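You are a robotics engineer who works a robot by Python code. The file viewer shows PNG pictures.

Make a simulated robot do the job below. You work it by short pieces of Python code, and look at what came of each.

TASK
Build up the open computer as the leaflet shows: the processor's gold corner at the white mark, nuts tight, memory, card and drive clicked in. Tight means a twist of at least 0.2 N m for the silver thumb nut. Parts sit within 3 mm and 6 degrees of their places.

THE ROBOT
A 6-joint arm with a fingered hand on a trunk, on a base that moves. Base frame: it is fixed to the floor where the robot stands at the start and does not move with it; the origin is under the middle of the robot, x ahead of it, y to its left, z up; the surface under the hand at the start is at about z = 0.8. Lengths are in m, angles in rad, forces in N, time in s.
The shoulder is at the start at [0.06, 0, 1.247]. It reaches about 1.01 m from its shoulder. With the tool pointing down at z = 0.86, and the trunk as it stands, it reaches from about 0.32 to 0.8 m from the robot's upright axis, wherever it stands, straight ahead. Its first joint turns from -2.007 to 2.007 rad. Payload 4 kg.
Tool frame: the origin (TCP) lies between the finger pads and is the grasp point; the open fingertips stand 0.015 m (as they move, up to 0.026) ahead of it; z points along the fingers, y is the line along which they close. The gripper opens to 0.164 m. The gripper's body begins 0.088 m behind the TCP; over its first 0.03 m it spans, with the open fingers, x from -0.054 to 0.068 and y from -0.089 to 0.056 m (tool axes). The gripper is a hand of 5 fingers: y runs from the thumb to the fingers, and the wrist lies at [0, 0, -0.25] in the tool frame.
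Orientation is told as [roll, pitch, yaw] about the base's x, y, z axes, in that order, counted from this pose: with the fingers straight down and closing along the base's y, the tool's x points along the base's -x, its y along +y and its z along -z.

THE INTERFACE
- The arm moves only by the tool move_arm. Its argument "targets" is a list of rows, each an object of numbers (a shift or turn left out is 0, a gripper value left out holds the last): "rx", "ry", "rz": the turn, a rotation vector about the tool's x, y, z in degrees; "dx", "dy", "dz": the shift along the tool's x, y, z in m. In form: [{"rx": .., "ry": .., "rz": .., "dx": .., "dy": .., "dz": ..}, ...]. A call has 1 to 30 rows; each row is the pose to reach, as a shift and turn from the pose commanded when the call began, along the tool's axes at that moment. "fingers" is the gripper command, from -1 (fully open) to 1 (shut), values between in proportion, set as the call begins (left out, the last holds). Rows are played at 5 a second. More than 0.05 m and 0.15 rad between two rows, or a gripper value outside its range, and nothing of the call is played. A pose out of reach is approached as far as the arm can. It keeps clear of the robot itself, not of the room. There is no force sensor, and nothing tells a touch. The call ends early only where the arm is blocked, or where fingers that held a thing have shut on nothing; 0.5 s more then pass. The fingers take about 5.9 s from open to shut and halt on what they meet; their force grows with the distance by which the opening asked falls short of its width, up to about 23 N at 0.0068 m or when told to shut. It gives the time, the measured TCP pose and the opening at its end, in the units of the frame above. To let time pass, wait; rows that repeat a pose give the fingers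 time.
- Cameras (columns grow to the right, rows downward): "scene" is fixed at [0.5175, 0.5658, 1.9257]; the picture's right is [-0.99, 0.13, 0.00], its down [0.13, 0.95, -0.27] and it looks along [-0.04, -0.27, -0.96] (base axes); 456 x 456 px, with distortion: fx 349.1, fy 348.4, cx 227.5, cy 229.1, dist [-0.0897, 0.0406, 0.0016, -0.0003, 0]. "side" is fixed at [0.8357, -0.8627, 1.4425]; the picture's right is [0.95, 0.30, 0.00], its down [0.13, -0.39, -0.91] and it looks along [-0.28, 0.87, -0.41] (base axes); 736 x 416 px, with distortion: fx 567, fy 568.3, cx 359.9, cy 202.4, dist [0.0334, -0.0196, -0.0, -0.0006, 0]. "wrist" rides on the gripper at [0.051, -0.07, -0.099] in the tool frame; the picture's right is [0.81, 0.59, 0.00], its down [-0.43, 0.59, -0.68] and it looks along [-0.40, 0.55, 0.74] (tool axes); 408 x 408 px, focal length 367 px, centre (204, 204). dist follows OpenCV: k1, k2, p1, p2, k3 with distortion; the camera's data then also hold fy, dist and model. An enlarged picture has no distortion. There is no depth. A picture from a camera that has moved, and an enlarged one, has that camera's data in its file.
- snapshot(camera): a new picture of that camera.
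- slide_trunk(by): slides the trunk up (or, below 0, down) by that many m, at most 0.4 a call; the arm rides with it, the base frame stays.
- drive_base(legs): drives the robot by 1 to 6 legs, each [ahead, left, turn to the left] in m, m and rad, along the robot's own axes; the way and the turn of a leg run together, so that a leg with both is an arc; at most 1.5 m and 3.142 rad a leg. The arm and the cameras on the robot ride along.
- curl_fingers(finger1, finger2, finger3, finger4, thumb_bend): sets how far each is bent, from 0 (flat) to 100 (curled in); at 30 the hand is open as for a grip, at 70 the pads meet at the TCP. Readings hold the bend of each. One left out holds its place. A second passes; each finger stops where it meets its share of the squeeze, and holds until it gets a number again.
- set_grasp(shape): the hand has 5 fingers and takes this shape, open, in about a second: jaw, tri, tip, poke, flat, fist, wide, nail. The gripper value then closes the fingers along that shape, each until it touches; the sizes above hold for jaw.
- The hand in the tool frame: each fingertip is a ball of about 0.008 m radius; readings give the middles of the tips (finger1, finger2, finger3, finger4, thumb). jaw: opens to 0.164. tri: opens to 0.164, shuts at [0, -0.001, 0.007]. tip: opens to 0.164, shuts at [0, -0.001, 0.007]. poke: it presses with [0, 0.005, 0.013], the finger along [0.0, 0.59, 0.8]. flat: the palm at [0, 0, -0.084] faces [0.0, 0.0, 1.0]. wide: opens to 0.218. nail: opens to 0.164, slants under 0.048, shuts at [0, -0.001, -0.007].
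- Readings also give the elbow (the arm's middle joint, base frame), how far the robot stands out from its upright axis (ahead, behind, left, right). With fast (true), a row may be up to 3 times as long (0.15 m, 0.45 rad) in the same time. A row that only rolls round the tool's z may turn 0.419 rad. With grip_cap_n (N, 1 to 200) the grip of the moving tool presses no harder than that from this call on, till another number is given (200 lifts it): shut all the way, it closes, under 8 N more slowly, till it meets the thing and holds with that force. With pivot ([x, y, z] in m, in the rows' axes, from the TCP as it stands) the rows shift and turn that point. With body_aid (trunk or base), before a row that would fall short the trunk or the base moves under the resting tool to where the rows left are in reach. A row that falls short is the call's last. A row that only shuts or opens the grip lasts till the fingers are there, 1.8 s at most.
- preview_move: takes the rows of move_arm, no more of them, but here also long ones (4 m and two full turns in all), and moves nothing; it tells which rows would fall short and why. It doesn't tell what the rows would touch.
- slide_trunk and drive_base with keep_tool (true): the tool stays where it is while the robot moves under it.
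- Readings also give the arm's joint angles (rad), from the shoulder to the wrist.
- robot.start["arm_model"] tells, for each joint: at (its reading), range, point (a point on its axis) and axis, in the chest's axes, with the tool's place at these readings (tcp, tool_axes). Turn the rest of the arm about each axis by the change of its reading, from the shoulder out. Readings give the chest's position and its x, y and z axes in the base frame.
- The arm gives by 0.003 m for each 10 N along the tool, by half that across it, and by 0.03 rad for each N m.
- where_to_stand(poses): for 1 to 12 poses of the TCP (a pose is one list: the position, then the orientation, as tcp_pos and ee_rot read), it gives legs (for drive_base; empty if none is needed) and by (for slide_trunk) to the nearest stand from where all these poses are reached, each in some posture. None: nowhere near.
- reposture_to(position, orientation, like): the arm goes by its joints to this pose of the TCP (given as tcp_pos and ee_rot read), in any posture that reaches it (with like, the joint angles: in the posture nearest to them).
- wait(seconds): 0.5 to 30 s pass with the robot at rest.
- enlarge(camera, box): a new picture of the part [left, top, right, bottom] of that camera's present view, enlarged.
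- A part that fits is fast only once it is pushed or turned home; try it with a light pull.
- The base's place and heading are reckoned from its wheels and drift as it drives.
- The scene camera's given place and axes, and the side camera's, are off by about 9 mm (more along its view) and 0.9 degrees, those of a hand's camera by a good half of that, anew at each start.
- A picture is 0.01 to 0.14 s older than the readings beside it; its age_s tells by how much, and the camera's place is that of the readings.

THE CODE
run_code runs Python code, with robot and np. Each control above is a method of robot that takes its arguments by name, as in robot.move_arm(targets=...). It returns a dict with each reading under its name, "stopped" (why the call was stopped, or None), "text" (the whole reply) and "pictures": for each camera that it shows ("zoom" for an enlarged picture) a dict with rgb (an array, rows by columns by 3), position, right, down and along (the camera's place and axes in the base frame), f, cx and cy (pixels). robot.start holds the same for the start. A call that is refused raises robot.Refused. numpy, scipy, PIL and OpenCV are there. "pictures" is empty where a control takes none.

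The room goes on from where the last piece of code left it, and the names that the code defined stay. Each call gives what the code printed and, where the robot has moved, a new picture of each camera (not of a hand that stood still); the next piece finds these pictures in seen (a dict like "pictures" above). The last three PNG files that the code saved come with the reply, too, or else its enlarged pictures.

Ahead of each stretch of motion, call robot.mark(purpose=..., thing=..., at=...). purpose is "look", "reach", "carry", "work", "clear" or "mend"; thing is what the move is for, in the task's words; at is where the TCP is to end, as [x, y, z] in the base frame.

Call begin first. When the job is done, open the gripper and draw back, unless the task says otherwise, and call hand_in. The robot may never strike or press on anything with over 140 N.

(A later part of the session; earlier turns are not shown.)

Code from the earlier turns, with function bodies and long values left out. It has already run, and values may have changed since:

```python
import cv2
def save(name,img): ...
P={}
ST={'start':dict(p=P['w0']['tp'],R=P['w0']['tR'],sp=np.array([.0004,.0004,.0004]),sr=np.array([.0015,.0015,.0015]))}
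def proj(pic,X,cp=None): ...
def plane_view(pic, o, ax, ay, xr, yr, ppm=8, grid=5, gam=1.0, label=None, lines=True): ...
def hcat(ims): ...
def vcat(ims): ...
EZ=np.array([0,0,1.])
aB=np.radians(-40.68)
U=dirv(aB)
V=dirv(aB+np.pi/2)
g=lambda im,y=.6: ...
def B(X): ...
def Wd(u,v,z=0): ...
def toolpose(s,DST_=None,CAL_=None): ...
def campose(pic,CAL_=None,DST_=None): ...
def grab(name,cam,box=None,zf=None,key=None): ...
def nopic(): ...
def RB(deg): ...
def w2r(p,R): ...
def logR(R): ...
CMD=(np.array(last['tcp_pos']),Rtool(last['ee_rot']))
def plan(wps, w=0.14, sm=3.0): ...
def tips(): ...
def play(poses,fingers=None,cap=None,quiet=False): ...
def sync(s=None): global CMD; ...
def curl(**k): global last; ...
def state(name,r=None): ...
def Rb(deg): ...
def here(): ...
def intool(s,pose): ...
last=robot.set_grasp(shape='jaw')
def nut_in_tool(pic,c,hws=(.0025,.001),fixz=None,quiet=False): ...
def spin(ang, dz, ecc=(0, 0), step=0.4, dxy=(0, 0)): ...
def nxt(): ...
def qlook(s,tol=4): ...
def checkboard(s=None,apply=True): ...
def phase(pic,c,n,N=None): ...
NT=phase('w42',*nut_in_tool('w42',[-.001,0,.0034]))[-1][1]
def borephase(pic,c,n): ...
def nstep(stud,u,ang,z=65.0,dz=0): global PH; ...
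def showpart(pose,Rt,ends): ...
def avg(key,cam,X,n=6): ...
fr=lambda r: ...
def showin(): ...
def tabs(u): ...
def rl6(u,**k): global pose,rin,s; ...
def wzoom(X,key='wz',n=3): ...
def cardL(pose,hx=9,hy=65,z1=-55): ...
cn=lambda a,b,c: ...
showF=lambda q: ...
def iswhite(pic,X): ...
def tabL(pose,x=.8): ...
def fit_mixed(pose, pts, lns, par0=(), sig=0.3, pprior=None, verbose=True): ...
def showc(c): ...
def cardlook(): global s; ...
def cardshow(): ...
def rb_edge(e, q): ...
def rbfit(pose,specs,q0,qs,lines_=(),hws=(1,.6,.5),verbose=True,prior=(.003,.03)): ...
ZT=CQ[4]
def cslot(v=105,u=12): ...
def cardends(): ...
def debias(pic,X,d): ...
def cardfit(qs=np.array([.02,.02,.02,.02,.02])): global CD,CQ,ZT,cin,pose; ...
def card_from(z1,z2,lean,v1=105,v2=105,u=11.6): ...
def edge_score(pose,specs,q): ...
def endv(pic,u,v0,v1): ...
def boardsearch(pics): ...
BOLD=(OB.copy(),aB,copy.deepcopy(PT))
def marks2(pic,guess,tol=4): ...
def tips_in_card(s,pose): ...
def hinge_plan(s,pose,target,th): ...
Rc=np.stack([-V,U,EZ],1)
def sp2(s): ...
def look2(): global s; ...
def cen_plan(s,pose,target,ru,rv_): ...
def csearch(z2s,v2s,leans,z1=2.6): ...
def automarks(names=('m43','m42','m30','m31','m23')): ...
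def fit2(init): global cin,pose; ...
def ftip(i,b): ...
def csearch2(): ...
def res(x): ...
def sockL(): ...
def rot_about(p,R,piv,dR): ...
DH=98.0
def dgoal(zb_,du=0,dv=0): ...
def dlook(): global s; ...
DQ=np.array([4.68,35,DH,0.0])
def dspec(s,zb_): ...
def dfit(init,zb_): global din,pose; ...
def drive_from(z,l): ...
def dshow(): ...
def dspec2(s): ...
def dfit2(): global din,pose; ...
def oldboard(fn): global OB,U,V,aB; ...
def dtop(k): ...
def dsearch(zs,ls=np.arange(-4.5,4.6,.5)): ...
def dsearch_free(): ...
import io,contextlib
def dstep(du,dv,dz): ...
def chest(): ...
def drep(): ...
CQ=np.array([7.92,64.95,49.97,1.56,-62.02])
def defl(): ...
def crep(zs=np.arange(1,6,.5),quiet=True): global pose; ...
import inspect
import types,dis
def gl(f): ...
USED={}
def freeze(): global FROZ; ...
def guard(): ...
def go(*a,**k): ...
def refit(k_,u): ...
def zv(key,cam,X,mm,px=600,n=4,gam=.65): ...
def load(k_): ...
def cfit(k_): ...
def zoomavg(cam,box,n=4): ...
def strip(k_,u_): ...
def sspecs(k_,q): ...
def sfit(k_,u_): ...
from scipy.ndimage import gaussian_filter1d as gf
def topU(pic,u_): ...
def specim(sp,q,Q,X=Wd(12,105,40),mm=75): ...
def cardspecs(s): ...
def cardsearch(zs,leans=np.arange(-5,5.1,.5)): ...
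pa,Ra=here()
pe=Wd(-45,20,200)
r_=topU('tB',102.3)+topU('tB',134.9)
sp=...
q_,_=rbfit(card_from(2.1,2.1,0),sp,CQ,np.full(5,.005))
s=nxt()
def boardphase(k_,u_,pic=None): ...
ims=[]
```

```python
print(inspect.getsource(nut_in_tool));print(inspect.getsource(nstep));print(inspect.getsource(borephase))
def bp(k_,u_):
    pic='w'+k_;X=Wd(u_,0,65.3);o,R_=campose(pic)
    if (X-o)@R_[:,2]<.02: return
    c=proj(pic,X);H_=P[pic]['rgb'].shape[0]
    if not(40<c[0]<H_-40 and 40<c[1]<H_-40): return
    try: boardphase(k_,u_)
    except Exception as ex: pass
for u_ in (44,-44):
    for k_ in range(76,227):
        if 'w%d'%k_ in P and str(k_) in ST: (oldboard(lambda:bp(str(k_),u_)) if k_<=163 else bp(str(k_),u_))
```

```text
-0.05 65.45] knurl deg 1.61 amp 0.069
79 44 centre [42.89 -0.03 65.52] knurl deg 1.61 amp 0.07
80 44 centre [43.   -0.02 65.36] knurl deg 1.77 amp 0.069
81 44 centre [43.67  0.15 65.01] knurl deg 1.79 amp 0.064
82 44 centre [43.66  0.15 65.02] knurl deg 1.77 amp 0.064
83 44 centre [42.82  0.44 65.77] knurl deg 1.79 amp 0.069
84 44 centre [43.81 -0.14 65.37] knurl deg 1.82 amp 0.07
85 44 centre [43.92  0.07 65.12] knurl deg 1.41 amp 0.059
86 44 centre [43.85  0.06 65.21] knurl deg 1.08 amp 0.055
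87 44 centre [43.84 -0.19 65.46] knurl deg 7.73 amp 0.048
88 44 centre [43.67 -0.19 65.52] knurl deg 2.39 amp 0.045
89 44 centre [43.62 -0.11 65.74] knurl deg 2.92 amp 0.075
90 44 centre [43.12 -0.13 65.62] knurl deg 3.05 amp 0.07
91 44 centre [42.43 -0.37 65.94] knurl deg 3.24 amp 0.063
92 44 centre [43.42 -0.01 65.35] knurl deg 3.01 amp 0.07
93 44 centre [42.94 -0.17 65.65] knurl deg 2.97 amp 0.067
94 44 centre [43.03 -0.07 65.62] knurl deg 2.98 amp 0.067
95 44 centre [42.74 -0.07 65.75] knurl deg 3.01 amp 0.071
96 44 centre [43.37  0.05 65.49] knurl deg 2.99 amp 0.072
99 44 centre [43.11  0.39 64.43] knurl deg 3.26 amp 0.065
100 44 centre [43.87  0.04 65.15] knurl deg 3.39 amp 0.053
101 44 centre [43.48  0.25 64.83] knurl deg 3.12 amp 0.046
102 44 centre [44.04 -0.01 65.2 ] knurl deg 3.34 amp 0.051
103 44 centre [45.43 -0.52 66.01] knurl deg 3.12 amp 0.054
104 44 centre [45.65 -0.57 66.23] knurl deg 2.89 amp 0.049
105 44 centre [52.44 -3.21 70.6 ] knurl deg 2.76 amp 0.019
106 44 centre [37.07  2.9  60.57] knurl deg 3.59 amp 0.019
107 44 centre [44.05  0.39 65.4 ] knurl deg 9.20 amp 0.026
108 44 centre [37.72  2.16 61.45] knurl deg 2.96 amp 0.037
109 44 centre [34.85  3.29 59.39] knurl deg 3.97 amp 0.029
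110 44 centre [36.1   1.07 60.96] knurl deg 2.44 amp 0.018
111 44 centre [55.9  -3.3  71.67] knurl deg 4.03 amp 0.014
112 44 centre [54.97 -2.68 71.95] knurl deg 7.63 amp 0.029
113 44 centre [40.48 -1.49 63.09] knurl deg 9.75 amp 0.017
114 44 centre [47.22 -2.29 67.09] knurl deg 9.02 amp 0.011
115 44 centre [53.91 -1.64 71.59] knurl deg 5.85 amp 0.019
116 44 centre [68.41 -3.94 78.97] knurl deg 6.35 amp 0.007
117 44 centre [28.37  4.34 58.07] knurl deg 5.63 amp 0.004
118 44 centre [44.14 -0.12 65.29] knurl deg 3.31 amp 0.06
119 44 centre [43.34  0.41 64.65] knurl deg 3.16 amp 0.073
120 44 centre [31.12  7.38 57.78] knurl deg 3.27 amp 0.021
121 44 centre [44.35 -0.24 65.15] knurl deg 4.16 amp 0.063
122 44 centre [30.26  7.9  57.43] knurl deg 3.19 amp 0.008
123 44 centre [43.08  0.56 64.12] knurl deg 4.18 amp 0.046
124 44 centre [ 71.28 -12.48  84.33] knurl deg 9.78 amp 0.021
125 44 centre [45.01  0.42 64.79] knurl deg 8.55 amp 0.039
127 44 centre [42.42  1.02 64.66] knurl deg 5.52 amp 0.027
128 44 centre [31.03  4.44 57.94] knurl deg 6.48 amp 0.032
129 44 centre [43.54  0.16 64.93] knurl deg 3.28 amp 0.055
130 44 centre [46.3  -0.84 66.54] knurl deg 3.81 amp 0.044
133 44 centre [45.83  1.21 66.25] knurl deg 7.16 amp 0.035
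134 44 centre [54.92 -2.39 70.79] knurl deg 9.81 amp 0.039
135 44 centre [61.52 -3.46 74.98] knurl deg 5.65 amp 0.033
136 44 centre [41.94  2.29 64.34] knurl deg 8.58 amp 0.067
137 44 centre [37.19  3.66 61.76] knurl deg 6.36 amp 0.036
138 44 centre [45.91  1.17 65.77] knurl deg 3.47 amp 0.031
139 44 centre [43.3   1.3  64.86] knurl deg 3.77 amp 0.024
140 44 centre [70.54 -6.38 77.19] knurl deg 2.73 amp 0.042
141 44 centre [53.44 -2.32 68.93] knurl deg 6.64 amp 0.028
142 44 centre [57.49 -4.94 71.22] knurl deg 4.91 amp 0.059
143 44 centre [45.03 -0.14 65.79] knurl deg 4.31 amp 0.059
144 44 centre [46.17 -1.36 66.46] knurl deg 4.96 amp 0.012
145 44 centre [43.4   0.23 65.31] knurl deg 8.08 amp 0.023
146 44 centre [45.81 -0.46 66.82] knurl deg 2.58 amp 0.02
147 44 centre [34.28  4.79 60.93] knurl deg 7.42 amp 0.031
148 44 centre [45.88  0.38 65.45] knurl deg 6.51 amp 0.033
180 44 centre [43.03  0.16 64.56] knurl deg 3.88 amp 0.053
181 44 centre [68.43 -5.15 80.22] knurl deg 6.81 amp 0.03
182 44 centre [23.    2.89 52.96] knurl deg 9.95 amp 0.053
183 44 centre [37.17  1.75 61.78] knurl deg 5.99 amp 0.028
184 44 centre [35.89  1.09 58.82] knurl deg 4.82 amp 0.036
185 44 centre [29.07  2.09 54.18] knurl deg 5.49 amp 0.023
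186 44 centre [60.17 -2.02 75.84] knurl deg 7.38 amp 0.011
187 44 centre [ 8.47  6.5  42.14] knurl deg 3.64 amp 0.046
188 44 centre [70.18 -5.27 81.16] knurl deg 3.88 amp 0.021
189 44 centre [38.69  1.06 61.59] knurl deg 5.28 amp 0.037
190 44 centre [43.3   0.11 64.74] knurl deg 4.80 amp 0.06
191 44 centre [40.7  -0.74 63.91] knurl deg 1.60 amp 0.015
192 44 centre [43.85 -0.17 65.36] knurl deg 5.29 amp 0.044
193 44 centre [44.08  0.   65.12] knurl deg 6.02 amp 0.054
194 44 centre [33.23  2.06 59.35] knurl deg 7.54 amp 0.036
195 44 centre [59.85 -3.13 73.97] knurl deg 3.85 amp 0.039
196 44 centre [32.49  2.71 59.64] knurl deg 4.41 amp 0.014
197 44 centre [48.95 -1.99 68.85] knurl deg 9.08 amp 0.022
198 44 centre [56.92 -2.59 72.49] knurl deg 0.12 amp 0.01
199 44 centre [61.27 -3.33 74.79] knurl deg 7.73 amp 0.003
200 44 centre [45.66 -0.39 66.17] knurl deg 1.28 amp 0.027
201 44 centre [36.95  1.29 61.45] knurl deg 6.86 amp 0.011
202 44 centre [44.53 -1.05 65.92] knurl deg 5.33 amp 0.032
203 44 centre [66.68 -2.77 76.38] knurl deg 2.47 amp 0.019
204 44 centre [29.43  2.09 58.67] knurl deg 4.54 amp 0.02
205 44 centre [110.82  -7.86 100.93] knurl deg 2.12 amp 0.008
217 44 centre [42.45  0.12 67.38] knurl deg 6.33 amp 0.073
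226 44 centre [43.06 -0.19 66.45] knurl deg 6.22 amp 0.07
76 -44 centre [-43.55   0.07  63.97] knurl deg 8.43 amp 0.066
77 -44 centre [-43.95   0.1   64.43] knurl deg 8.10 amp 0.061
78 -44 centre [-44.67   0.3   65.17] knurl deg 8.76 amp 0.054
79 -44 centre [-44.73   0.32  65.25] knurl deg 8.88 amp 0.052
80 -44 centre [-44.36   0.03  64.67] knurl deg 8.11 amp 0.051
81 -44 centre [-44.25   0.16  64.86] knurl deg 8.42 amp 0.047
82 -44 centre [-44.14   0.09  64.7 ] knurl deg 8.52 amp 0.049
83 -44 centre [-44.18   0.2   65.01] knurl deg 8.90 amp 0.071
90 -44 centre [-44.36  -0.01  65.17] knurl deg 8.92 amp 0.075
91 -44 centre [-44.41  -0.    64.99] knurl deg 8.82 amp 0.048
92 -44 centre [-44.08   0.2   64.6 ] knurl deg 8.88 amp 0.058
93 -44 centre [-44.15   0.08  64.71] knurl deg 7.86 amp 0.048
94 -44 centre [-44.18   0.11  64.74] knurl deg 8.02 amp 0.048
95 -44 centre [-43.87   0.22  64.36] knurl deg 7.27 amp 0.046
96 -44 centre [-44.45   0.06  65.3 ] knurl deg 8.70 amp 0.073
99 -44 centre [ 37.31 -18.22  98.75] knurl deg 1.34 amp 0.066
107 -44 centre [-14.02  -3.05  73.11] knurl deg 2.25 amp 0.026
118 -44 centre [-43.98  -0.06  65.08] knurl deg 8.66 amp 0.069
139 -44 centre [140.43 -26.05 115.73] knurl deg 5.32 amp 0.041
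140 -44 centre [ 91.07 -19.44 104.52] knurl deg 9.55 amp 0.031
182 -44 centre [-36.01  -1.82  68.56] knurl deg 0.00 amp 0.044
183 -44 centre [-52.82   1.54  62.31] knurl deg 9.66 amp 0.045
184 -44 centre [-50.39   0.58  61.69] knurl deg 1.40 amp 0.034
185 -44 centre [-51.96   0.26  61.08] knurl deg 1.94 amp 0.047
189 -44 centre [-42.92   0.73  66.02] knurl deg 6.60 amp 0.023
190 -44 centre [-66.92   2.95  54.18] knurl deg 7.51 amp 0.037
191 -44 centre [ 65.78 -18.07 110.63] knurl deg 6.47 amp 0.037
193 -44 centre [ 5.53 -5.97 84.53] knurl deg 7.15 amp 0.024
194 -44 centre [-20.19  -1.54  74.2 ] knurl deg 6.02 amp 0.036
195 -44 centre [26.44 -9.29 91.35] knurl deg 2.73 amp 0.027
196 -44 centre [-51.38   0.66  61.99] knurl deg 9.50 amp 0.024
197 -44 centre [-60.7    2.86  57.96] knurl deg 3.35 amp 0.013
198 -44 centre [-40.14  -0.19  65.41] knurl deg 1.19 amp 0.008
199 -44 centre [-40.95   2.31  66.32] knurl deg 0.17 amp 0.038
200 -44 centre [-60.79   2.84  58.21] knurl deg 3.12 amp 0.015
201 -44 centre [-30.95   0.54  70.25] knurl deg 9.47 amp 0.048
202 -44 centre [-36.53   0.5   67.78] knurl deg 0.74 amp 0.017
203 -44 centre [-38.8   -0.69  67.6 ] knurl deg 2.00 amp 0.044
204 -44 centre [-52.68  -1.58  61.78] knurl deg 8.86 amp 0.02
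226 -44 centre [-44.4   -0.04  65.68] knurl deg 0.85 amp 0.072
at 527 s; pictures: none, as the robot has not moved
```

```python
def unwrapn(k_,u_,pic=None):
    pic=pic or 'w'+k_
    c,n=nut_in_tool(pic,intool(k_,(Wd(u_,0,65.3),np.eye(3)))[0],quiet=True);p_,R_=toolpose(k_);C=p_+R_@c
    an=np.radians(np.arange(0,360,.2));rr=np.linspace(13.3,11.3,80)*.001
    X=C+rr[:,None,None]*(np.cos(an)[None,:,None]*U+np.sin(an)[None,:,None]*V);uv=(proj(pic,X)-.5).astype(np.float32)
    im=g(cv2.remap(P[pic]['rgb'],uv[...,0],uv[...,1],cv2.INTER_CUBIC),.7).copy()
    im[:10,::50]=(255,0,255);im[-10:,::50]=(255,0,255);cv2.putText(im,'%s %d'%(k_,u_),(4,70),0,.5,(255,255,0),1);return im
ims=[oldboard(lambda:unwrapn(k_,u_)) for k_,u_ in (('89',44),('96',44),('119',44))]+[unwrapn('217',44),unwrapn('226',44)]+[oldboard(lambda:unwrapn(k_,-44)) for k_ in('90','96','118')]+[unwrapn('226',-44)]
save('a.png',vcat(ims))
print(np.degrees(aB-BOLD[1]))
for k_ in range(53,97):
    k_=str(k_)
    if k_ in ST and 'tc' in ST[k_] and 'w'+k_ in P:
        e=ST[k_];Rm=w2r(*toolpose(k_))[1];tw=logR(Rm@e['tc'][1].T)[2]*1000
        def f_():
            hb=B(toolpose(k_)[0]);u_=44 if hb[0]>0 else -44;c,n=nut_in_tool('w'+k_,intool(k_,(Wd(u_,0,65.3),np.eye(3)))[0],quiet=True);ph,amp=phase('w'+k_,c,n,NT);R_=toolpose(k_)[1];d=R_@np.array([np.cos(np.radians(ph)),np.sin(np.radians(ph)),0])
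            return 'u %d psi %.1f knurl %.2f'%(u_,np.degrees(np.arctan2(R_[:,1]@V,R_[:,1]@U)),np.degrees(np.arctan2(d@V,d@U))%10)
        print(k_,e['r']['clock'],oldboard(f_),'twist mrad %.1f'%tw,e['r']['bend'][1])
```

```text
2.0606827010782363
53 180.6 u -44 psi -36.9 knurl 2.12 twist mrad -3.2 66.0
54 181.5 u -44 psi -59.1 knurl 9.83 twist mrad -0.4 66.0
55 182.5 u -44 psi -81.9 knurl 7.07 twist mrad -7.4 66.0
56 185.7 u -44 psi 73.4 knurl 7.08 twist mrad 1.9 61.0
57 187.8 u -44 psi 73.2 knurl 9.08 twist mrad -1.0 66.0
58 188.7 u -44 psi 59.6 knurl 5.24 twist mrad 21.4 66.0
59 189.8 u -44 psi 43.6 knurl 8.12 twist mrad 1.7 66.0
60 190.8 u -44 psi 28.7 knurl 3.27 twist mrad 1.5 66.0
61 191.8 u -44 psi 13.8 knurl 7.68 twist mrad 1.9 66.0
62 192.7 u -44 psi -1.1 knurl 2.66 twist mrad 2.7 66.0
63 193.7 u -44 psi -15.9 knurl 8.36 twist mrad 3.7 66.0
64 194.8 u -44 psi -31.3 knurl 2.67 twist mrad -5.3 66.0
65 195.9 u -44 psi -45.9 knurl 8.33 twist mrad -0.3 66.0
66 197.0 u -44 psi -60.9 knurl 3.33 twist mrad -1.4 66.0
67 198.1 u -44 psi -75.8 knurl 8.29 twist mrad -2.4 66.0
68 202.8 u -44 psi -172.1 knurl 8.69 twist mrad 0.6 61.0
69 204.2 u -44 psi -172.1 knurl 8.71 twist mrad 0.8 65.0
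70 205.3 u -44 psi 162.4 knurl 3.45 twist mrad -4.2 66.0
71 206.4 u -44 psi 137.1 knurl 8.25 twist mrad -6.3 66.0
72 207.4 u -44 psi 112.9 knurl 3.85 twist mrad 12.5 66.0
73 208.3 u -44 psi 87.6 knurl 0.16 twist mrad 10.0 66.0
74 209.4 u -44 psi 62.0 knurl 5.49 twist mrad 3.3 66.0
75 210.5 u -44 psi 37.1 knurl 5.34 twist mrad 8.1 66.0
76 211.4 u -44 psi 29.7 knurl 8.43 twist mrad 10.1 66.0
77 212.3 u -44 psi 21.8 knurl 8.10 twist mrad 0.9 66.0
78 213.2 u -44 psi 14.2 knurl 8.76 twist mrad -1.7 66.0
79 213.2 u -44 psi 14.2 knurl 8.88 twist mrad -1.7 66.0
80 215.2 u -44 psi 14.3 knurl 8.11 twist mrad 1.5 66.0
81 216.3 u -44 psi 6.3 knurl 8.42 twist mrad 10.4 66.0
82 216.3 u -44 psi 6.3 knurl 8.52 twist mrad 10.5 66.0
83 217.4 u -44 psi 5.7 knurl 8.90 twist mrad 1.5 61.0
84 220.8 u 44 psi 104.8 knurl 1.82 twist mrad -3.7 61.0
85 222.9 u 44 psi 105.0 knurl 1.41 twist mrad -0.2 66.0
86 223.8 u 44 psi 99.5 knurl 1.08 twist mrad 4.3 66.0
87 224.5 u 44 psi 94.0 knurl 7.73 twist mrad 7.7 66.0
88 225.2 u 44 psi 88.7 knurl 2.39 twist mrad 15.6 66.0
89 227.1 u 44 psi 87.9 knurl 2.92 twist mrad 0.7 61.0
90 229.6 u -44 psi 75.0 knurl 8.92 twist mrad 0.1 61.0
91 231.9 u -44 psi 75.0 knurl 8.82 twist mrad -0.6 66.0
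92 232.7 u -44 psi 69.6 knurl 8.88 twist mrad 5.4 66.0
93 233.6 u -44 psi 64.0 knurl 7.86 twist mrad 7.5 66.0
94 234.5 u -44 psi 58.1 knurl 8.02 twist mrad 5.7 66.0
95 235.3 u -44 psi 53.0 knurl 7.27 twist mrad 15.4 66.0
96 237.3 u -44 psi 52.0 knurl 8.70 twist mrad -0.8 61.0
at 527 s; pictures: a.png
```

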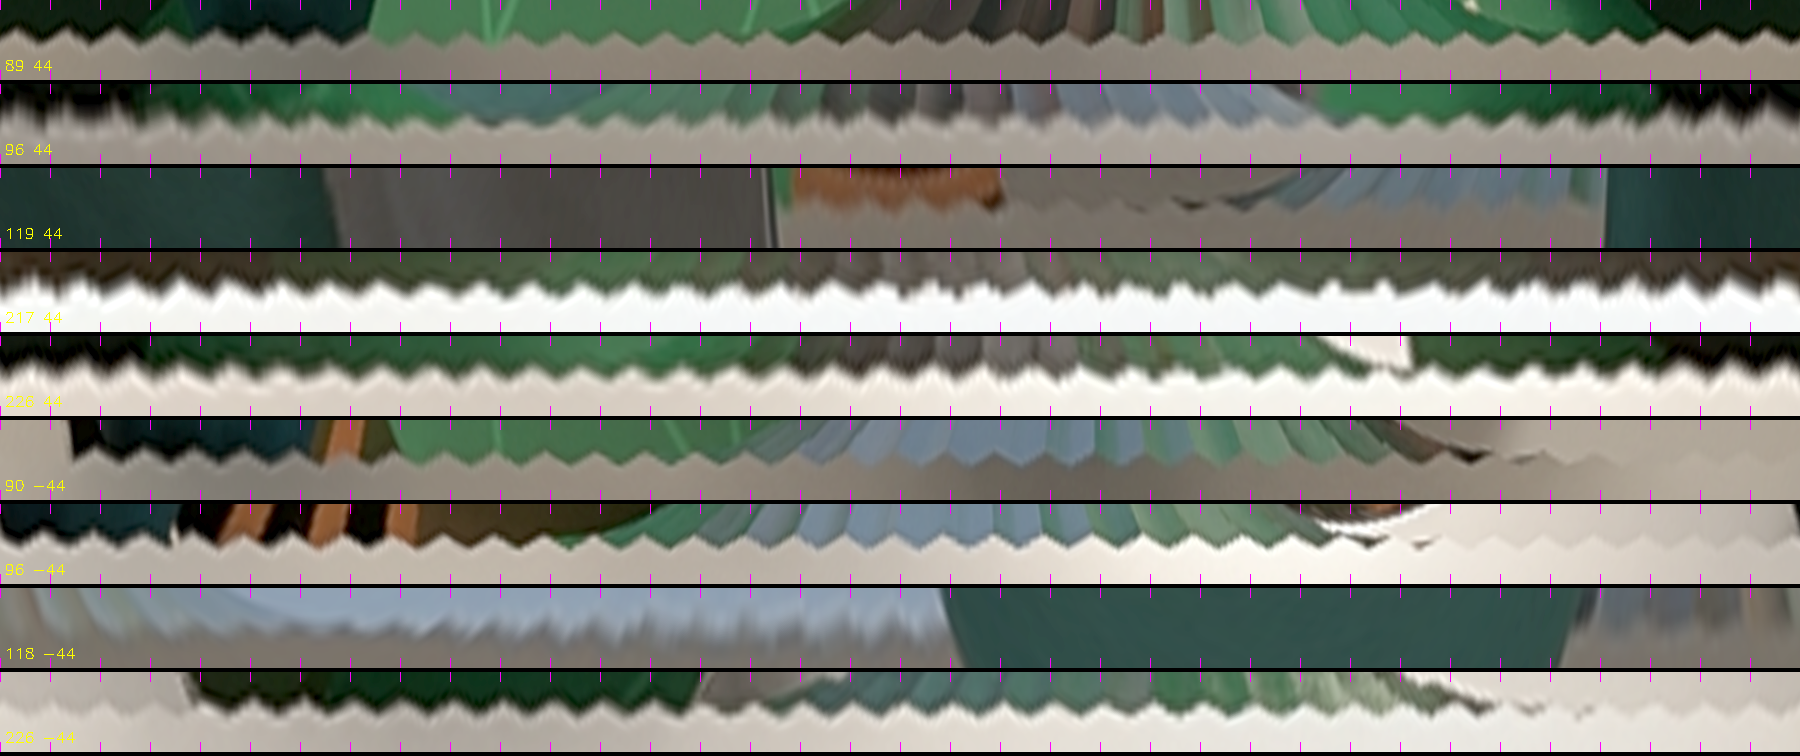

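```python
for im,nm in zip(ims,['89B','96B','119B','217B','226B','90A','96A','118A','226A']):
    f_=gf(gf(im[20:62].astype(float),1.5,axis=0),1.5,axis=1);gr=np.linalg.norm(np.gradient(f_,axis=0),axis=2);w_=gr**4;r_=-(w_*np.arange(42)[:,None]).sum(0)/(w_.sum(0)+1e-9)
    r_=np.clip(r_-gf(r_,30),-8,8);t_=np.radians(np.arange(0,360,.2));out=[]
    for a_ in range(0,1800,300):
        z_=(r_[a_:a_+300]*np.exp(36j*t_[a_:a_+300])).mean();out.append('%.1f(%.1f)'%((np.degrees(np.angle(z_))/36)%10,abs(z_)))
    print(nm,out)
save('a.png',vcat([cv2.resize(i[:,450:1050],None,fx=2,fy=1.2) for i in ims]))
def sidephase(pic,u_):
    o=campose(pic)[0];C=Wd(u_,0,59.5);d=o-C;d[2]=0;d/=np.linalg.norm(d);n=np.cross(EZ,d);H_,W_=P[pic]['rgb'].shape[:2];c=proj(pic,C)
    if not(35<c[0]<W_-35 and 12<c[1]<H_-30): return None
    a0=np.arctan2(d@V,d@U);an=a0+np.radians(np.arange(-45,45,.25));zs=np.linspace(-3,3,13)*.001
    X=C+.01231*(np.cos(an)[None,:,None]*U+np.sin(an)[None,:,None]*V)+zs[:,None,None]*EZ;uv=(proj(pic,X)-.5).astype(np.float32)
    pr=cv2.remap(P[pic]['rgb'],uv[...,0],uv[...,1],cv2.INTER_CUBIC).astype(float).mean((0,2));pr-=gf(pr,25)
    z_=(pr*np.exp(36j*an)).mean();return round((np.degrees(np.angle(z_))/36)%10,1),round(abs(z_),1)
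for k_ in range(97,226):
    pic='s%d'%k_
    if pic in P and k_%2==0:
        fn=lambda:(sidephase(pic,44),sidephase(pic,-44));r_=oldboard(fn) if k_<=163 else fn()
        if any(r_): print(k_,[tuple(map(float,x)) if x else None for x in r_],end=' | ')
print('now',sidephase('sN',44),sidephase('sN',-44))
```

```text
89B ['3.1(2.8)', '3.1(2.9)', '3.1(2.8)', '3.0(2.9)', '2.9(3.0)', '3.2(2.8)']
96B ['3.2(2.3)', '3.1(2.6)', '3.3(2.8)', '2.9(2.7)', '2.9(2.9)', '3.3(2.9)']
119B ['6.2(0.7)', '4.1(1.1)', '2.1(0.6)', '3.3(2.7)', '3.8(2.7)', '4.2(0.8)']
217B ['6.3(2.8)', '6.2(2.8)', '6.4(2.6)', '6.1(3.0)', '6.4(2.8)', '6.3(3.0)']
226B ['6.1(2.7)', '6.3(2.7)', '6.5(2.6)', '6.3(2.8)', '6.2(2.4)', '6.4(2.7)']
90A ['8.3(2.7)', '8.8(2.9)', '9.2(3.2)', '8.9(2.9)', '8.6(3.1)', '8.8(2.6)']
96A ['8.3(2.8)', '8.7(2.9)', '8.8(2.9)', '8.6(3.0)', '8.5(2.5)', '8.7(2.9)']
118A ['9.1(3.3)', '8.7(2.4)', '8.6(2.8)', '8.0(0.1)', '7.2(1.2)', '8.0(2.1)']
226A ['0.1(2.8)', '0.7(2.8)', '0.7(2.9)', '0.7(2.7)', '1.0(2.6)', '0.9(2.5)']
100 [(4.8, 0.5), None] | 102 [(2.4, 0.2), None] | 104 [(4.7, 0.2), None] | 106 [(7.9, 0.1), None] | 108 [(8.2, 0.4), None] | 110 [(0.7, 0.8), None] | 112 [(0.7, 1.0), None] | 114 [(9.5, 0.5), None] | 116 [(9.8, 1.1), None] | 118 [(0.4, 0.7), None] | 120 [(6.9, 0.3), None] | 122 [(1.7, 0.5), None] | 124 [(5.9, 0.9), None] | 126 [(7.8, 0.9), None] | 128 [(3.1, 1.6), None] | 130 [(4.7, 1.8), None] | 134 [(7.9, 0.8), None] | 136 [(0.9, 1.1), None] | 138 [(9.8, 1.6), None] | 140 [(1.3, 1.1), None] | 142 [(1.8, 1.2), None] | 144 [(5.7, 0.3), None] | 148 [(0.3, 0.4), None] | 152 [(6.4, 1.7), (1.0, 1.0)] | 154 [(6.4, 1.7), (0.3, 0.7)] | 156 [(6.4, 1.6), (0.7, 0.8)] | 158 [(6.5, 1.6), (0.4, 0.8)] | 160 [(6.4, 1.6), (0.7, 0.8)] | 162 [(6.4, 1.7), (0.3, 0.7)] | 164 [(6.6, 1.9), (0.6,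 1.0)] | 166 [(6.2, 0.9), (0.9, 0.9)] | 168 [(6.3, 0.9), (0.8, 0.9)] | 170 [(6.2, 0.9), (1.2, 1.4)] | 172 [(6.3, 1.9), (0.8, 1.1)] | 174 [(6.2, 1.9), (0.7, 1.0)] | 176 [(6.3, 1.9), (0.6, 1.2)] | 180 [(6.2, 1.6), None] | 182 [(7.2, 1.7), None] | 184 [(7.2, 1.7), None] | 186 [(7.2, 1.7), None] | 188 [(7.3, 1.6), None] | 190 [(7.7, 1.7), None] | 192 [(8.3, 1.5), None] | 194 [(8.3, 1.2), None] | 196 [(8.4, 1.3), None] | 198 [(8.4, 1.2), None] | 200 [(8.4, 1.2), None] | 202 [(8.4, 1.2), None] | 204 [(8.4, 1.2), None] | 206 [(8.4, 1.2), None] | 208 [(8.5, 1.0), (1.9, 0.9)] | 210 [(8.5, 1.0), (1.9, 0.8)] | 212 [(8.6, 1.0), (1.8, 0.7)] | 214 [(8.6, 1.0), (1.9, 0.9)] | 216 [(8.5, 1.0), (2.0, 0.9)] | 220 [(8.5, 1.0), (2.3, 0.9)] | 222 [(8.6, 1.1), (2.2, 0.9)] | 224 [(8.5, 1.0), (2.2, 0.9)] | now (np.float64(8.0), np.float64(0.6)) (np.float64(2.2), np.float64(1.4))
at 527 s; pictures: a.png
```

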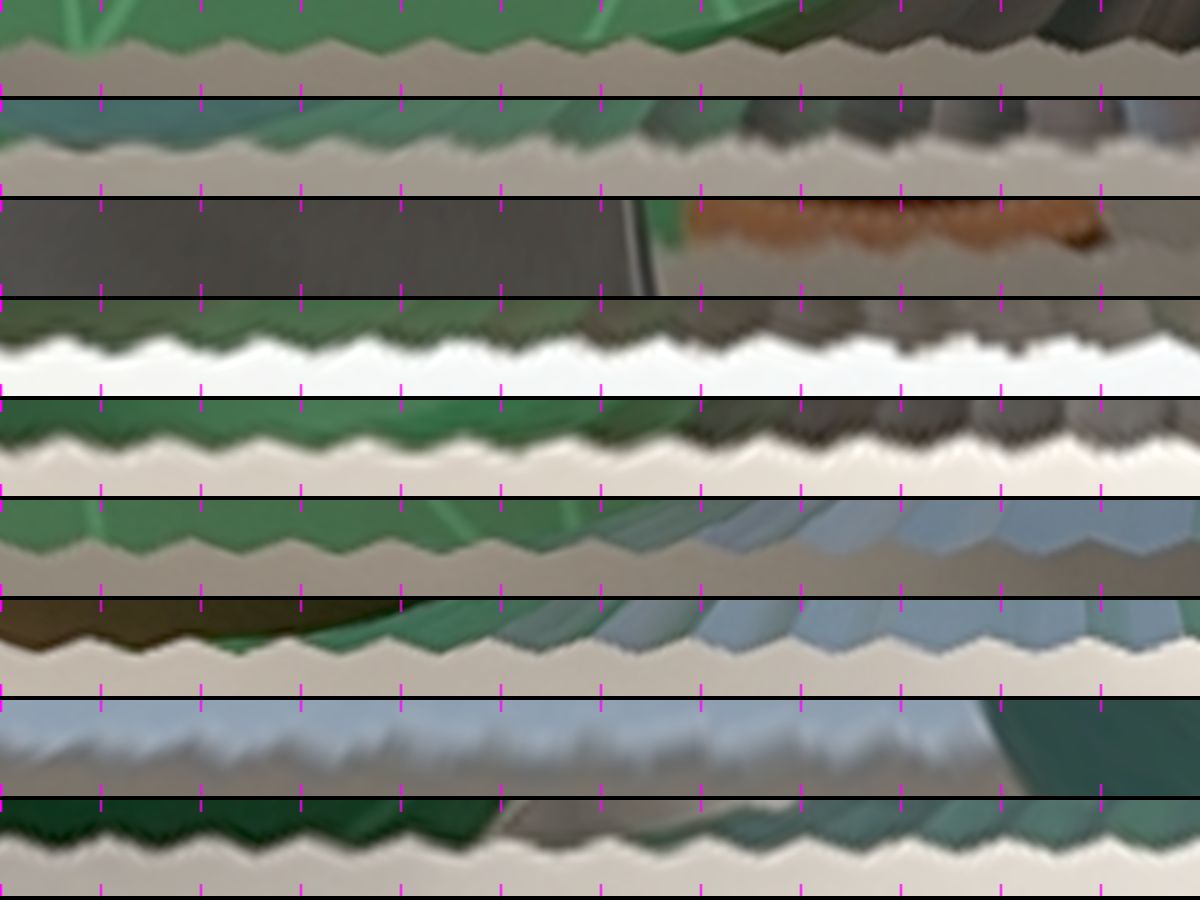

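```python
def sidecen(pic,u_):
    o=campose(pic)[0];C=Wd(u_,0,0);d=o-C;d[2]=0;d/=np.linalg.norm(d);n=np.cross(EZ,d);H_,W_=P[pic]['rgb'].shape[:2];c=proj(pic,C+EZ*.0595)
    if not(35<c[0]<W_-35 and 12<c[1]<H_-30): return None
    return plane_view(pic,C,n,EZ,(-16,16),(44,73),ppm=10,grid=0,label=' ').astype(np.float32)
def shift(a,b):
    f=lambda x:np.hypot(cv2.Sobel(cv2.GaussianBlur(x,(0,0),2),cv2.CV_32F,1,0),cv2.Sobel(cv2.GaussianBlur(x,(0,0),2),cv2.CV_32F,0,1)).sum(2)
    M=np.eye(2,3,dtype=np.float32);mk=cv2.erode((b.sum(2)>0).astype(np.uint8),np.ones((25,25)))
    cc,M=cv2.findTransformECC(f(a),f(b),M,cv2.MOTION_TRANSLATION,(3,60,1e-5),mk,1);return round(float(M[0,2])/10,2),round(-float(M[1,2])/10,2),round(cc,2)
ref={u_:sidecen('s216',u_) for u_ in(44,-44)}
for k_ in [99,100,118,152,156,160,163,164,166,169,171,172,176,180,181,182,183,184,186,187,188,189,190,191,192,194,196,204,207,216,224]:
    pic='s%d'%k_;out=[]
    for u_ in(44,-44):
        fn=lambda:(sidecen(pic,u_),sidephase(pic,u_));im,ph=oldboard(fn) if k_<=163 else fn()
        if im is None: continue
        try: sh=shift(ref[u_],im);out.append('u%d shift %s phase %.1f corrected %.1f'%(u_,sh,ph[0],(ph[0]-np.degrees(sh[0]/12.31)*1.1)%10))
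        except Exception as ex: out.append('u%d -'%u_)
    print(k_,out)
```

```text
99 ['u44 shift (-0.0, 0.52, 0.21) phase 1.4 corrected 1.4']
100 ['u44 shift (0.17, 0.21, 0.32) phase 4.8 corrected 3.9']
118 ['u44 shift (-0.84, 0.89, 0.17) phase 0.4 corrected 4.7']
152 ['u44 shift (0.14, -0.11, 0.66) phase 6.4 corrected 5.7', 'u-44 shift (0.07, 0.03, 0.84) phase 1.0 corrected 0.6']
156 ['u44 shift (0.13, -0.08, 0.65) phase 6.4 corrected 5.7', 'u-44 shift (0.1, 0.01, 0.85) phase 0.7 corrected 0.2']
160 ['u44 shift (0.11, -0.18, 0.64) phase 6.4 corrected 5.8', 'u-44 shift (0.07, -0.16, 0.85) phase 0.7 corrected 0.3']
163 ['u44 shift (0.13, -0.12, 0.66) phase 6.4 corrected 5.7', 'u-44 shift (0.05, 0.03, 0.85) phase 0.1 corrected 9.8']
164 ['u44 shift (-0.02, -0.08, 0.89) phase 6.6 corrected 6.7', 'u-44 shift (-0.05, -0.18, 0.91) phase 0.6 corrected 0.9']
166 ['u44 shift (-0.0, -0.22, 0.9) phase 6.2 corrected 6.2', 'u-44 shift (-0.08, -0.29, 0.87) phase 0.9 corrected 1.3']
169 ['u44 shift (0.01, -0.23, 0.9) phase 6.3 corrected 6.2', 'u-44 shift (-0.06, -0.29, 0.88) phase 1.1 corrected 1.4']
171 ['u44 shift (0.0, -0.12, 0.92) phase 6.3 corrected 6.3', 'u-44 shift (-0.07, -0.08, 0.9) phase 1.0 corrected 1.4']
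172 ['u44 shift (-0.06, -0.02, 0.92) phase 6.3 corrected 6.6', 'u-44 shift (-0.11, 0.0, 0.92) phase 0.8 corrected 1.4']
176 ['u44 shift (-0.05, -0.01, 0.93) phase 6.3 corrected 6.6', 'u-44 shift (-0.11, 0.0, 0.93) phase 0.6 corrected 1.2']
180 ['u44 shift (-0.03, -0.11, 0.88) phase 6.2 corrected 6.4']
181 ['u44 shift (-0.02, -0.21, 0.86) phase 6.4 corrected 6.5']
182 ['u44 shift (-0.02, -0.11, 0.88) phase 7.2 corrected 7.3']
183 ['u44 shift (-0.03, -0.12, 0.88) phase 7.2 corrected 7.4']
184 ['u44 shift (-0.03, -0.12, 0.88) phase 7.2 corrected 7.4']
186 ['u44 shift (-0.03, -0.12, 0.88) phase 7.2 corrected 7.4']
187 ['u44 shift (-0.02, -0.21, 0.88) phase 7.2 corrected 7.3']
188 ['u44 shift (-0.02, -0.21, 0.88) phase 7.3 corrected 7.4']
189 ['u44 shift (-0.01, -0.1, 0.91) phase 7.6 corrected 7.7']
190 ['u44 shift (-0.01, -0.1, 0.91) phase 7.7 corrected 7.8']
191 ['u44 shift (0.01, -0.18, 0.92) phase 8.2 corrected 8.1']
192 ['u44 shift (0.01, -0.1, 0.93) phase 8.3 corrected 8.2']
194 ['u44 shift (0.02, -0.21, 0.92) phase 8.3 corrected 8.2']
196 ['u44 shift (0.01, -0.11, 0.93) phase 8.4 corrected 8.3']
204 ['u44 shift (0.02, -0.1, 0.93) phase 8.4 corrected 8.3']
207 ['u44 shift (-0.0, -0.01, 0.99) phase 8.5 corrected 8.5', 'u-44 shift (-0.0, 0.02, 0.99) phase 2.2 corrected 2.2']
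216 ['u44 shift (-0.0, -0.0, 1.0) phase 8.5 corrected 8.5', 'u-44 shift (0.0, -0.0, 1.0) phase 2.0 corrected 2.0']
224 ['u44 shift (-0.0, -0.01, 0.97) phase 8.5 corrected 8.5', 'u-44 shift (-0.01, 0.01, 0.98) phase 2.2 corrected 2.3']
at 527 s; pictures: none, as the robot has not moved
```

```python
for k_ in ('84','85','90','91'): print(k_,oldboard(lambda:np.round(B(toolpose(k_)[0]),2)),ST[k_]['r']['text'][:260].replace('\n',' ') if 'text' in ST[k_]['r'] else '')
print(last['text'])
```

```text
84 [43.5   1.07 69.  ] 
85 [43.96  0.86 68.17] 
90 [-45.74  -0.22  68.99] 
91 [-45.36  -0.71  67.96] 
clock: 527.1
tcp_pos: [0.2527, 0.3558, 1.0164]
ee_rot: [0.002, 0.003, -0.67]
grip_width: 0.1636
shape: jaw
bend: [29.0, 30.0, 30.0, 29.0, 30.0]
fingertips: [[0.0854, -0.0274, 0.0058], [0.053, 0.0731, 0.0061], [-0.0534, 0.0728, 0.0067], [-0.0861, -0.0273, 0.0062], [0.0003, -0.0898, 0.0071]]
joint angles: [-0.017, 0.168, 0.0, 2.414, 0.009, 0.559, -0.138]
elbow: [0.0748, 0.1828, 1.5906]
joints allow a turn about the tool's z of: [3.142, -2.793]
trunk travel left (down, up): [-0.775, 0.215]
robot x, y, heading: [-0.038, 0.0704, 0.755]
stands out: [0.498, 0.348, 0.308, 0.308]
chest position: [-0.0397, 0.0757, 1.247]
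chest axes: [[0.73, 0.6834, -0.0008], [-0.6834, 0.73, -0.0009], [-0.0001, 0.0012, 1.0]]
at 527 s; pictures: none, as the robot has not moved
```

```python
sync(s)
robot.mark(purpose='mend',thing='silver thumb nut',at=w2r(Wd(-44.1,0,68.5),RB(98))[0].tolist())
go([(Wd(-44.1,2,125),RB(97),.009),(Wd(-44.1,0,92),RB(98),.007)],fingers=fr(26))
s=nxt();qlook(s);tips();boardphase(s,-44);nopic()
```

```text
Traceback (most recent call last):
  File "code275", line 3, in <module>
    go([(Wd(-44.1,2,125),RB(97),.009),(Wd(-44.1,0,92),RB(98),.007)],fingers=fr(26))
    ~~^^^^^^^^^^^^^^^^^^^^^^^^^^^^^^^^^^^^^^^^^^^^^^^^^^^^^^^^^^^^^^^^^^^^^^^^^^^^^
  File "code239", line 14, in go
    guard();return _go(*a,**k)
                   ~~~^^^^^^^^
  File "code186", line 3, in go
    assert abs(np.linalg.det(w_[1])-1)<1e-3 and np.degrees(np.arccos(-w_[1][2,2]))<tilt,'hand would not point down'
           ^^^^^^^^^^^^^^^^^^^^^^^^^^^^^^^^^^^^^^^^^^^^^^^^^^^^^^^^^^^^^^^^^^^^^^^^^^^^
AssertionError: hand would not point down
at 527 s; pictures: none, as the robot has not moved
```

```python
print(RB(97)); print(gl(RB))
missing=[]
for n_,f_ in list(globals().items()):
    if isinstance(f_,types.FunctionType) and f_.__globals__ is globals():
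        for g_ in gl(f_):
            if g_ in globals() and not isinstance(globals()[g_],(types.FunctionType,types.ModuleType)) and g_ not in USED: missing.append((g_,n_,type(globals()[g_]).__name__))
print(missing)
```

```text
[[-0.8491  0.5283  0.    ]
 [ 0.5283  0.8491  0.    ]
 [ 0.      0.     -1.    ]]
{'Rpsi', 'np', 'aB'}
[('FROZ', 'guard', 'dict'), ('SQ', 'sfit', 'ndarray'), ('pic', 'fn', 'str'), ('u_', 'fn', 'int')]
at 527 s; pictures: none, as the robot has not moved
```

```python
print(repr(RB(97)[2,2]),repr(RB(98)[2,2]));assert min(RB(97)[2,2],RB(98)[2,2])<-1
def _go(wps,fingers=None,cap=None,tilt=20,**k):
    for w_ in wps:
        assert abs(np.linalg.det(w_[1])-1)<1e-3 and -w_[1][2,2]>np.cos(np.radians(tilt)),'hand would not point down'
    r=play(plan(wps,**k),fingers,cap)
    assert 'out of reach' not in r['text'] and not r['stopped'],r['text']
    return r
robot.mark(purpose='mend',thing='silver thumb nut',at=w2r(Wd(-44.1,0,68.5),RB(98))[0].tolist())
go([(Wd(-44.1,2,125),RB(97),.009),(Wd(-44.1,0,92),RB(98),.007)],fingers=fr(26))
s=nxt();qlook(s);tips();boardphase(s,-44);nopic()
```

```text
np.float64(-1.0) np.float64(-1.0000000000000002)
t 530.6 stop None | B [-44.5  -0.7  90.9] psi 98.35 | meas-cmd [-0.4 -0.7 -1.1] [-1.8 -1.3  6.1] | w 0.0346 bend [62.0, 62.0, 61.0, 62.0, 61.0] q6 -0.284 trunk 0.215
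227 true B [-43.49   0.5   91.64] psi 98.33 tilt [ 0.5 -2.5] | true-TC [-0.15 -0.29  2.71] [-1.3  3.6  4.7]
tips [[23.7, -7.8, 7.0], [15.4, 20.2, 6.7], [-14.8, 20.7, 7.4], [-24.1, -7.8, 6.6], [0.0, -26.3, 5.9]]
227 -44 centre [-44.32  -0.03  65.46] knurl deg 0.67 amp 0.07
at 531 s; pictures: scene, wrist, side, n.png
```

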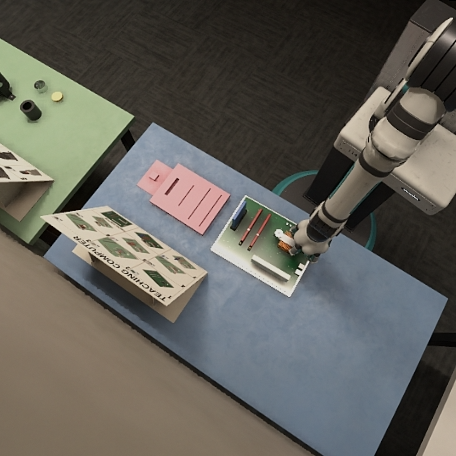

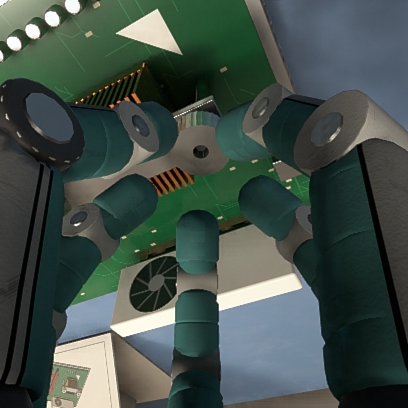

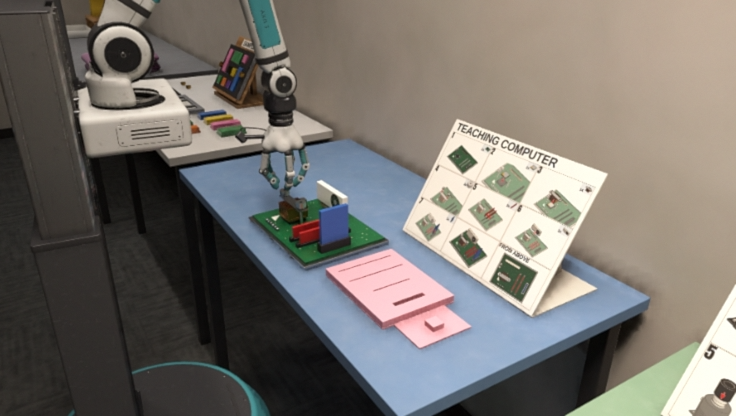

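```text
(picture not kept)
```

```python
def nrep(u_):
    global s
    s=nxt()
    with contextlib.redirect_stdout(io.StringIO()): qlook(s)
    e_=ST[s];R_=toolpose(s)[1];print('hand',np.round(B(toolpose(s)[0]),2),'psi %.1f'%np.degrees(np.arctan2(R_[:,1]@V,R_[:,1]@U)),'twist mrad %.1f'%(logR(w2r(*toolpose(s))[1]@e_['tc'][1].T)[2]*1000),chest(),last['bend']);boardphase(s,u_)
    save('a.png',P['w'+s]['rgb'][330:900,330:860])
go([(Wd(-44.1,-.3,69.2),RB(98.3),.007)])
nrep(-44)
```

```text
t 532.0 stop None | B [-44.5  -0.8  67.9] psi 98.35 | meas-cmd [-0.4 -0.5 -1.3] [-1.8 -1.3  0.9] | w 0.0347 bend [62.0, 61.0, 61.0, 61.0, 61.0] q6 -0.283 trunk 0.215
hand [-44.47  -0.1   69.11] psi 98.3 twist mrad 5.1 [0.4 1.5] [62.0, 61.0, 61.0, 61.0, 61.0]
228 -44 centre [-44.31  -0.05  65.36] knurl deg 0.77 amp 0.073
at 532 s; pictures: scene, wrist, side, a.png
```

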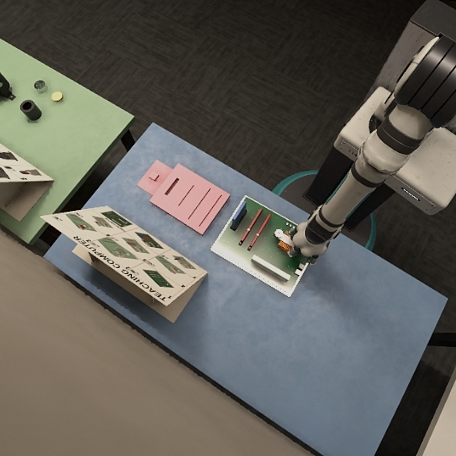

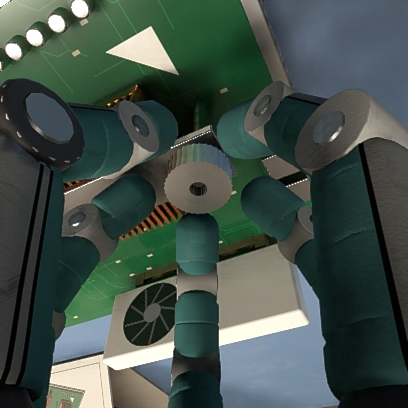

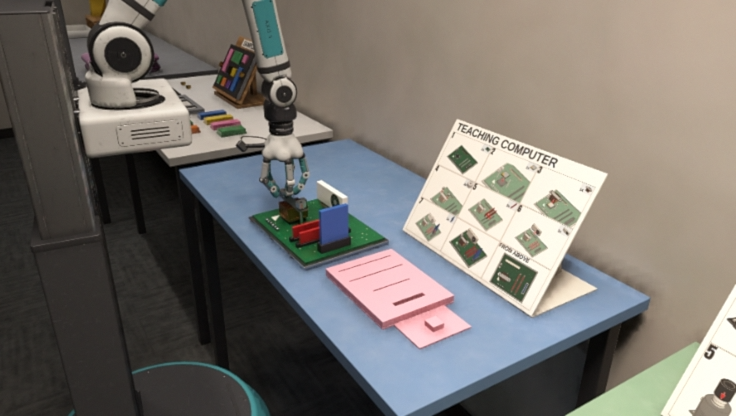

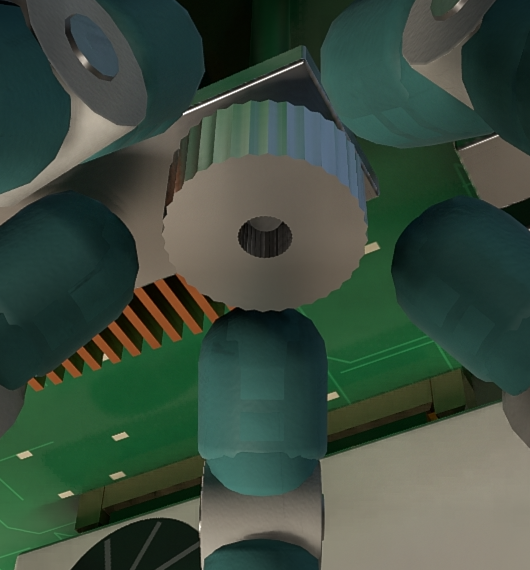

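```python
robot.mark(purpose='work',thing='silver thumb nut',at=CMD[0].tolist())
play([CMD],fingers=1)
play(spin(.16,0,step=.1))
nrep(-44)
```

```text
t 533.5 stop None | B [-44.1  -0.7  67.4] psi 98.35 | meas-cmd [ 0.4 -0.5 -1.7] [ 1.5 -0.6  0.5] | w 0.02 bend [66.0, 66.0, 66.0, 66.0, 65.0] q6 -0.286 trunk 0.215
t 534.5 stop None | B [-43.9   0.6  67. ] psi 89.30 | meas-cmd [ 0.5  0.7 -2.1] [2.3 4.7 2.5] | w 0.02 bend [66.0, 66.0, 66.0, 67.0, 65.0] q6 -0.154 trunk 0.215
hand [-43.55   0.14  67.74] psi 89.3 twist mrad 8.4 [0.7 1.5] [66.0, 66.0, 66.0, 67.0, 65.0]
229 -44 centre [-44.48  -0.22  65.43] knurl deg 0.58 amp 0.06
at 535 s; pictures: scene, wrist, side, a.png
```

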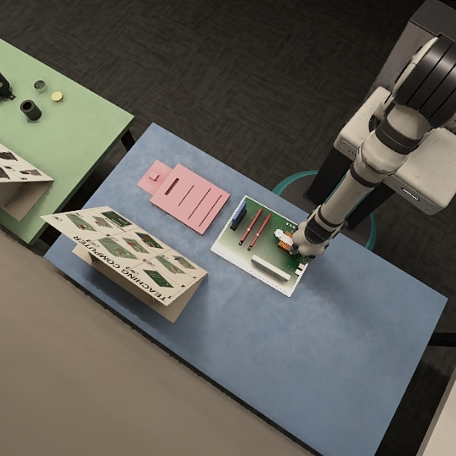

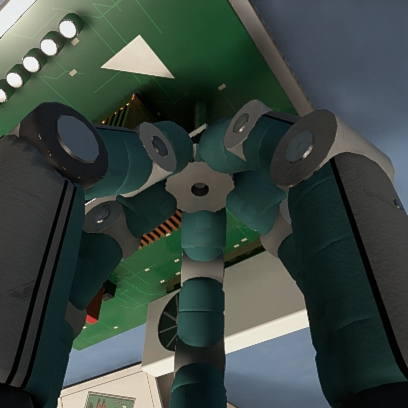

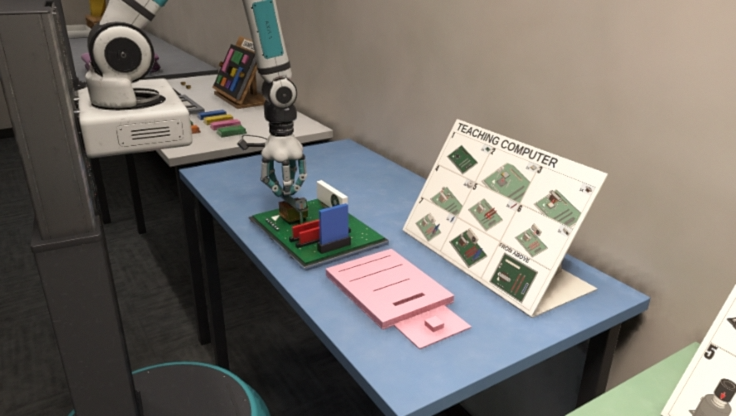

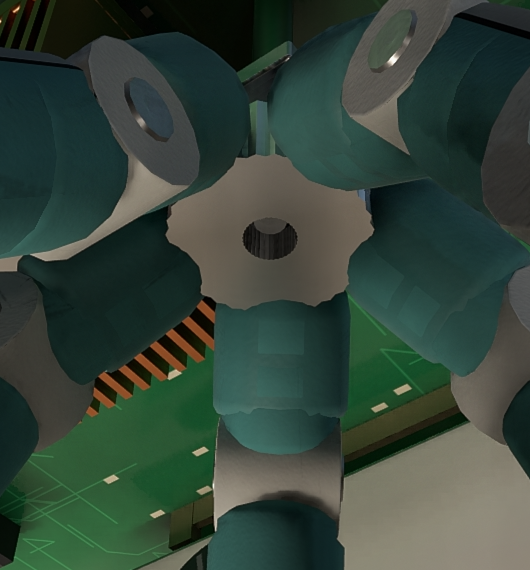

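```python
play(spin(.12,0,step=.1))
nrep(-44);tips()
```

```text
t 536.2 stop None | B [-44.4   0.9  67.1] psi 82.65 | meas-cmd [-0.9  0.7 -0.6] [ 2.8 -3.9  3.2] | w 0.0197 bend [66.0, 66.0, 66.0, 67.0, 65.0] q6 -0.021 trunk 0.215
hand [-44.02   0.4   67.82] psi 82.6 twist mrad 10.6 [0.2 1.8] [66.0, 66.0, 66.0, 67.0, 65.0]
230 -44 centre [-44.22   0.11  64.94] knurl deg 0.66 amp 0.043
tips [[14.6, -6.4, 5.9], [11.2, 11.1, 5.4], [-6.8, 14.1, 5.7], [-14.6, -3.8, 5.9], [0.2, -17.6, 5.6]]
at 536 s; pictures: scene, wrist, side, a.png
```

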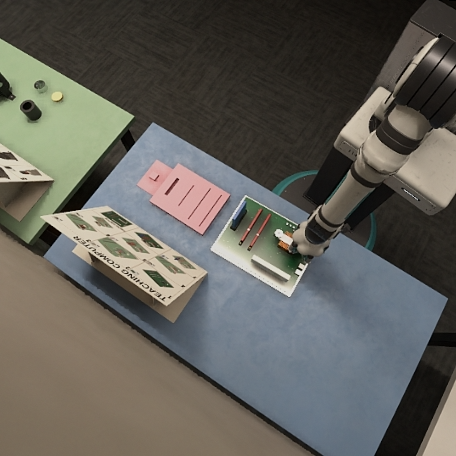

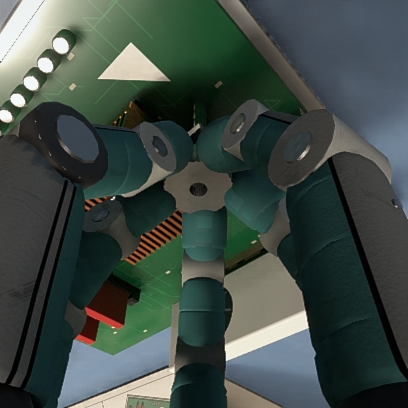

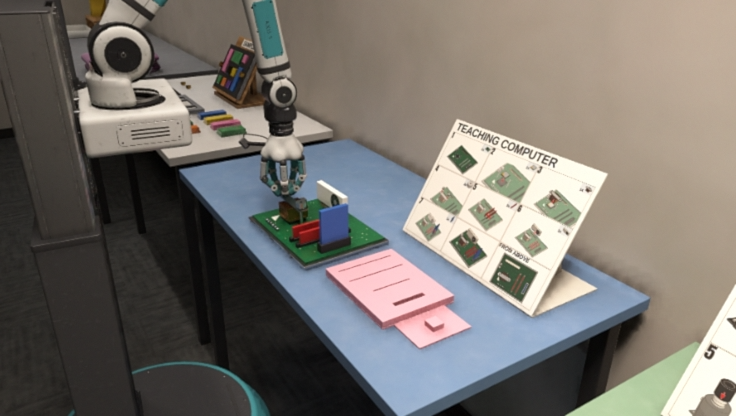

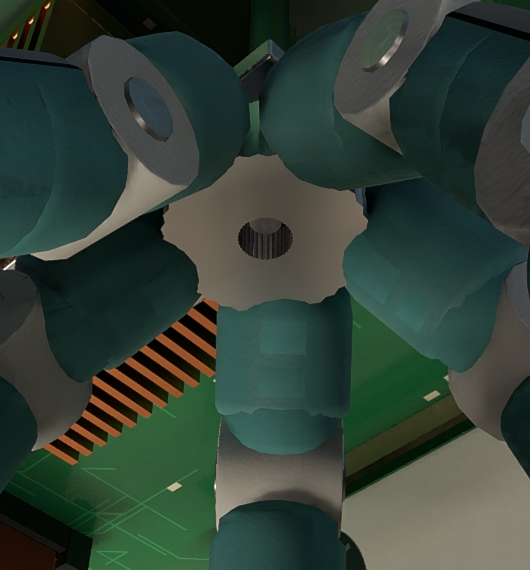

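```python
play(spin(.10,0,step=.1))
nrep(-44);tips()
robot.mark(purpose='clear',thing='silver thumb nut',at=CMD[0].tolist())
curl(finger1=61,finger2=61,finger3=61,finger4=61,thumb_bend=61)
nrep(-44)
```

```text
t 537.1 stop None | B [-44.4   0.   69.1] psi 77.09 | meas-cmd [-0.3 -0.4  1.3] [-0.8  1.3  3.9] | w 0.0196 bend [66.0, 66.0, 66.0, 66.0, 65.0] q6 0.066 trunk 0.215
hand [-44.19   0.4   68.14] psi 77.5 twist mrad 21.3 [0.2 1.8] [66.0, 66.0, 66.0, 66.0, 65.0]
231 -44 centre [-44.15  -0.13  65.13] knurl deg 6.23 amp 0.053
tips [[14.6, -6.4, 5.9], [11.2, 11.1, 5.4], [-7.6, 14.3, 5.8], [-15.5, -5.1, 6.0], [0.2, -17.6, 5.6]]
t 538.8 stop None | B [-44.8  -1.   69.6] psi 76.40 | meas-cmd [-0.6 -1.4  1.5] [  3.5   1.7 -18.8] | w 0.0161 bend [61.0, 61.0, 61.0, 61.0, 61.0] q6 0.075 trunk 0.215
tips [[25.9, -8.8, 6.3], [15.7, 21.0, 7.1], [-15.4, 21.8, 5.2], [-24.8, -7.6, 7.3], [0.0, -25.4, 6.7]]
hand [-43.42   0.59  70.17] psi 76.4 twist mrad 2.5 [0.3 1.5] [61.0, 61.0, 61.0, 61.0, 61.0]
232 -44 centre [-44.44  -0.16  65.57] knurl deg 6.55 amp 0.074
at 539 s; pictures: scene, wrist, side, a.png
```

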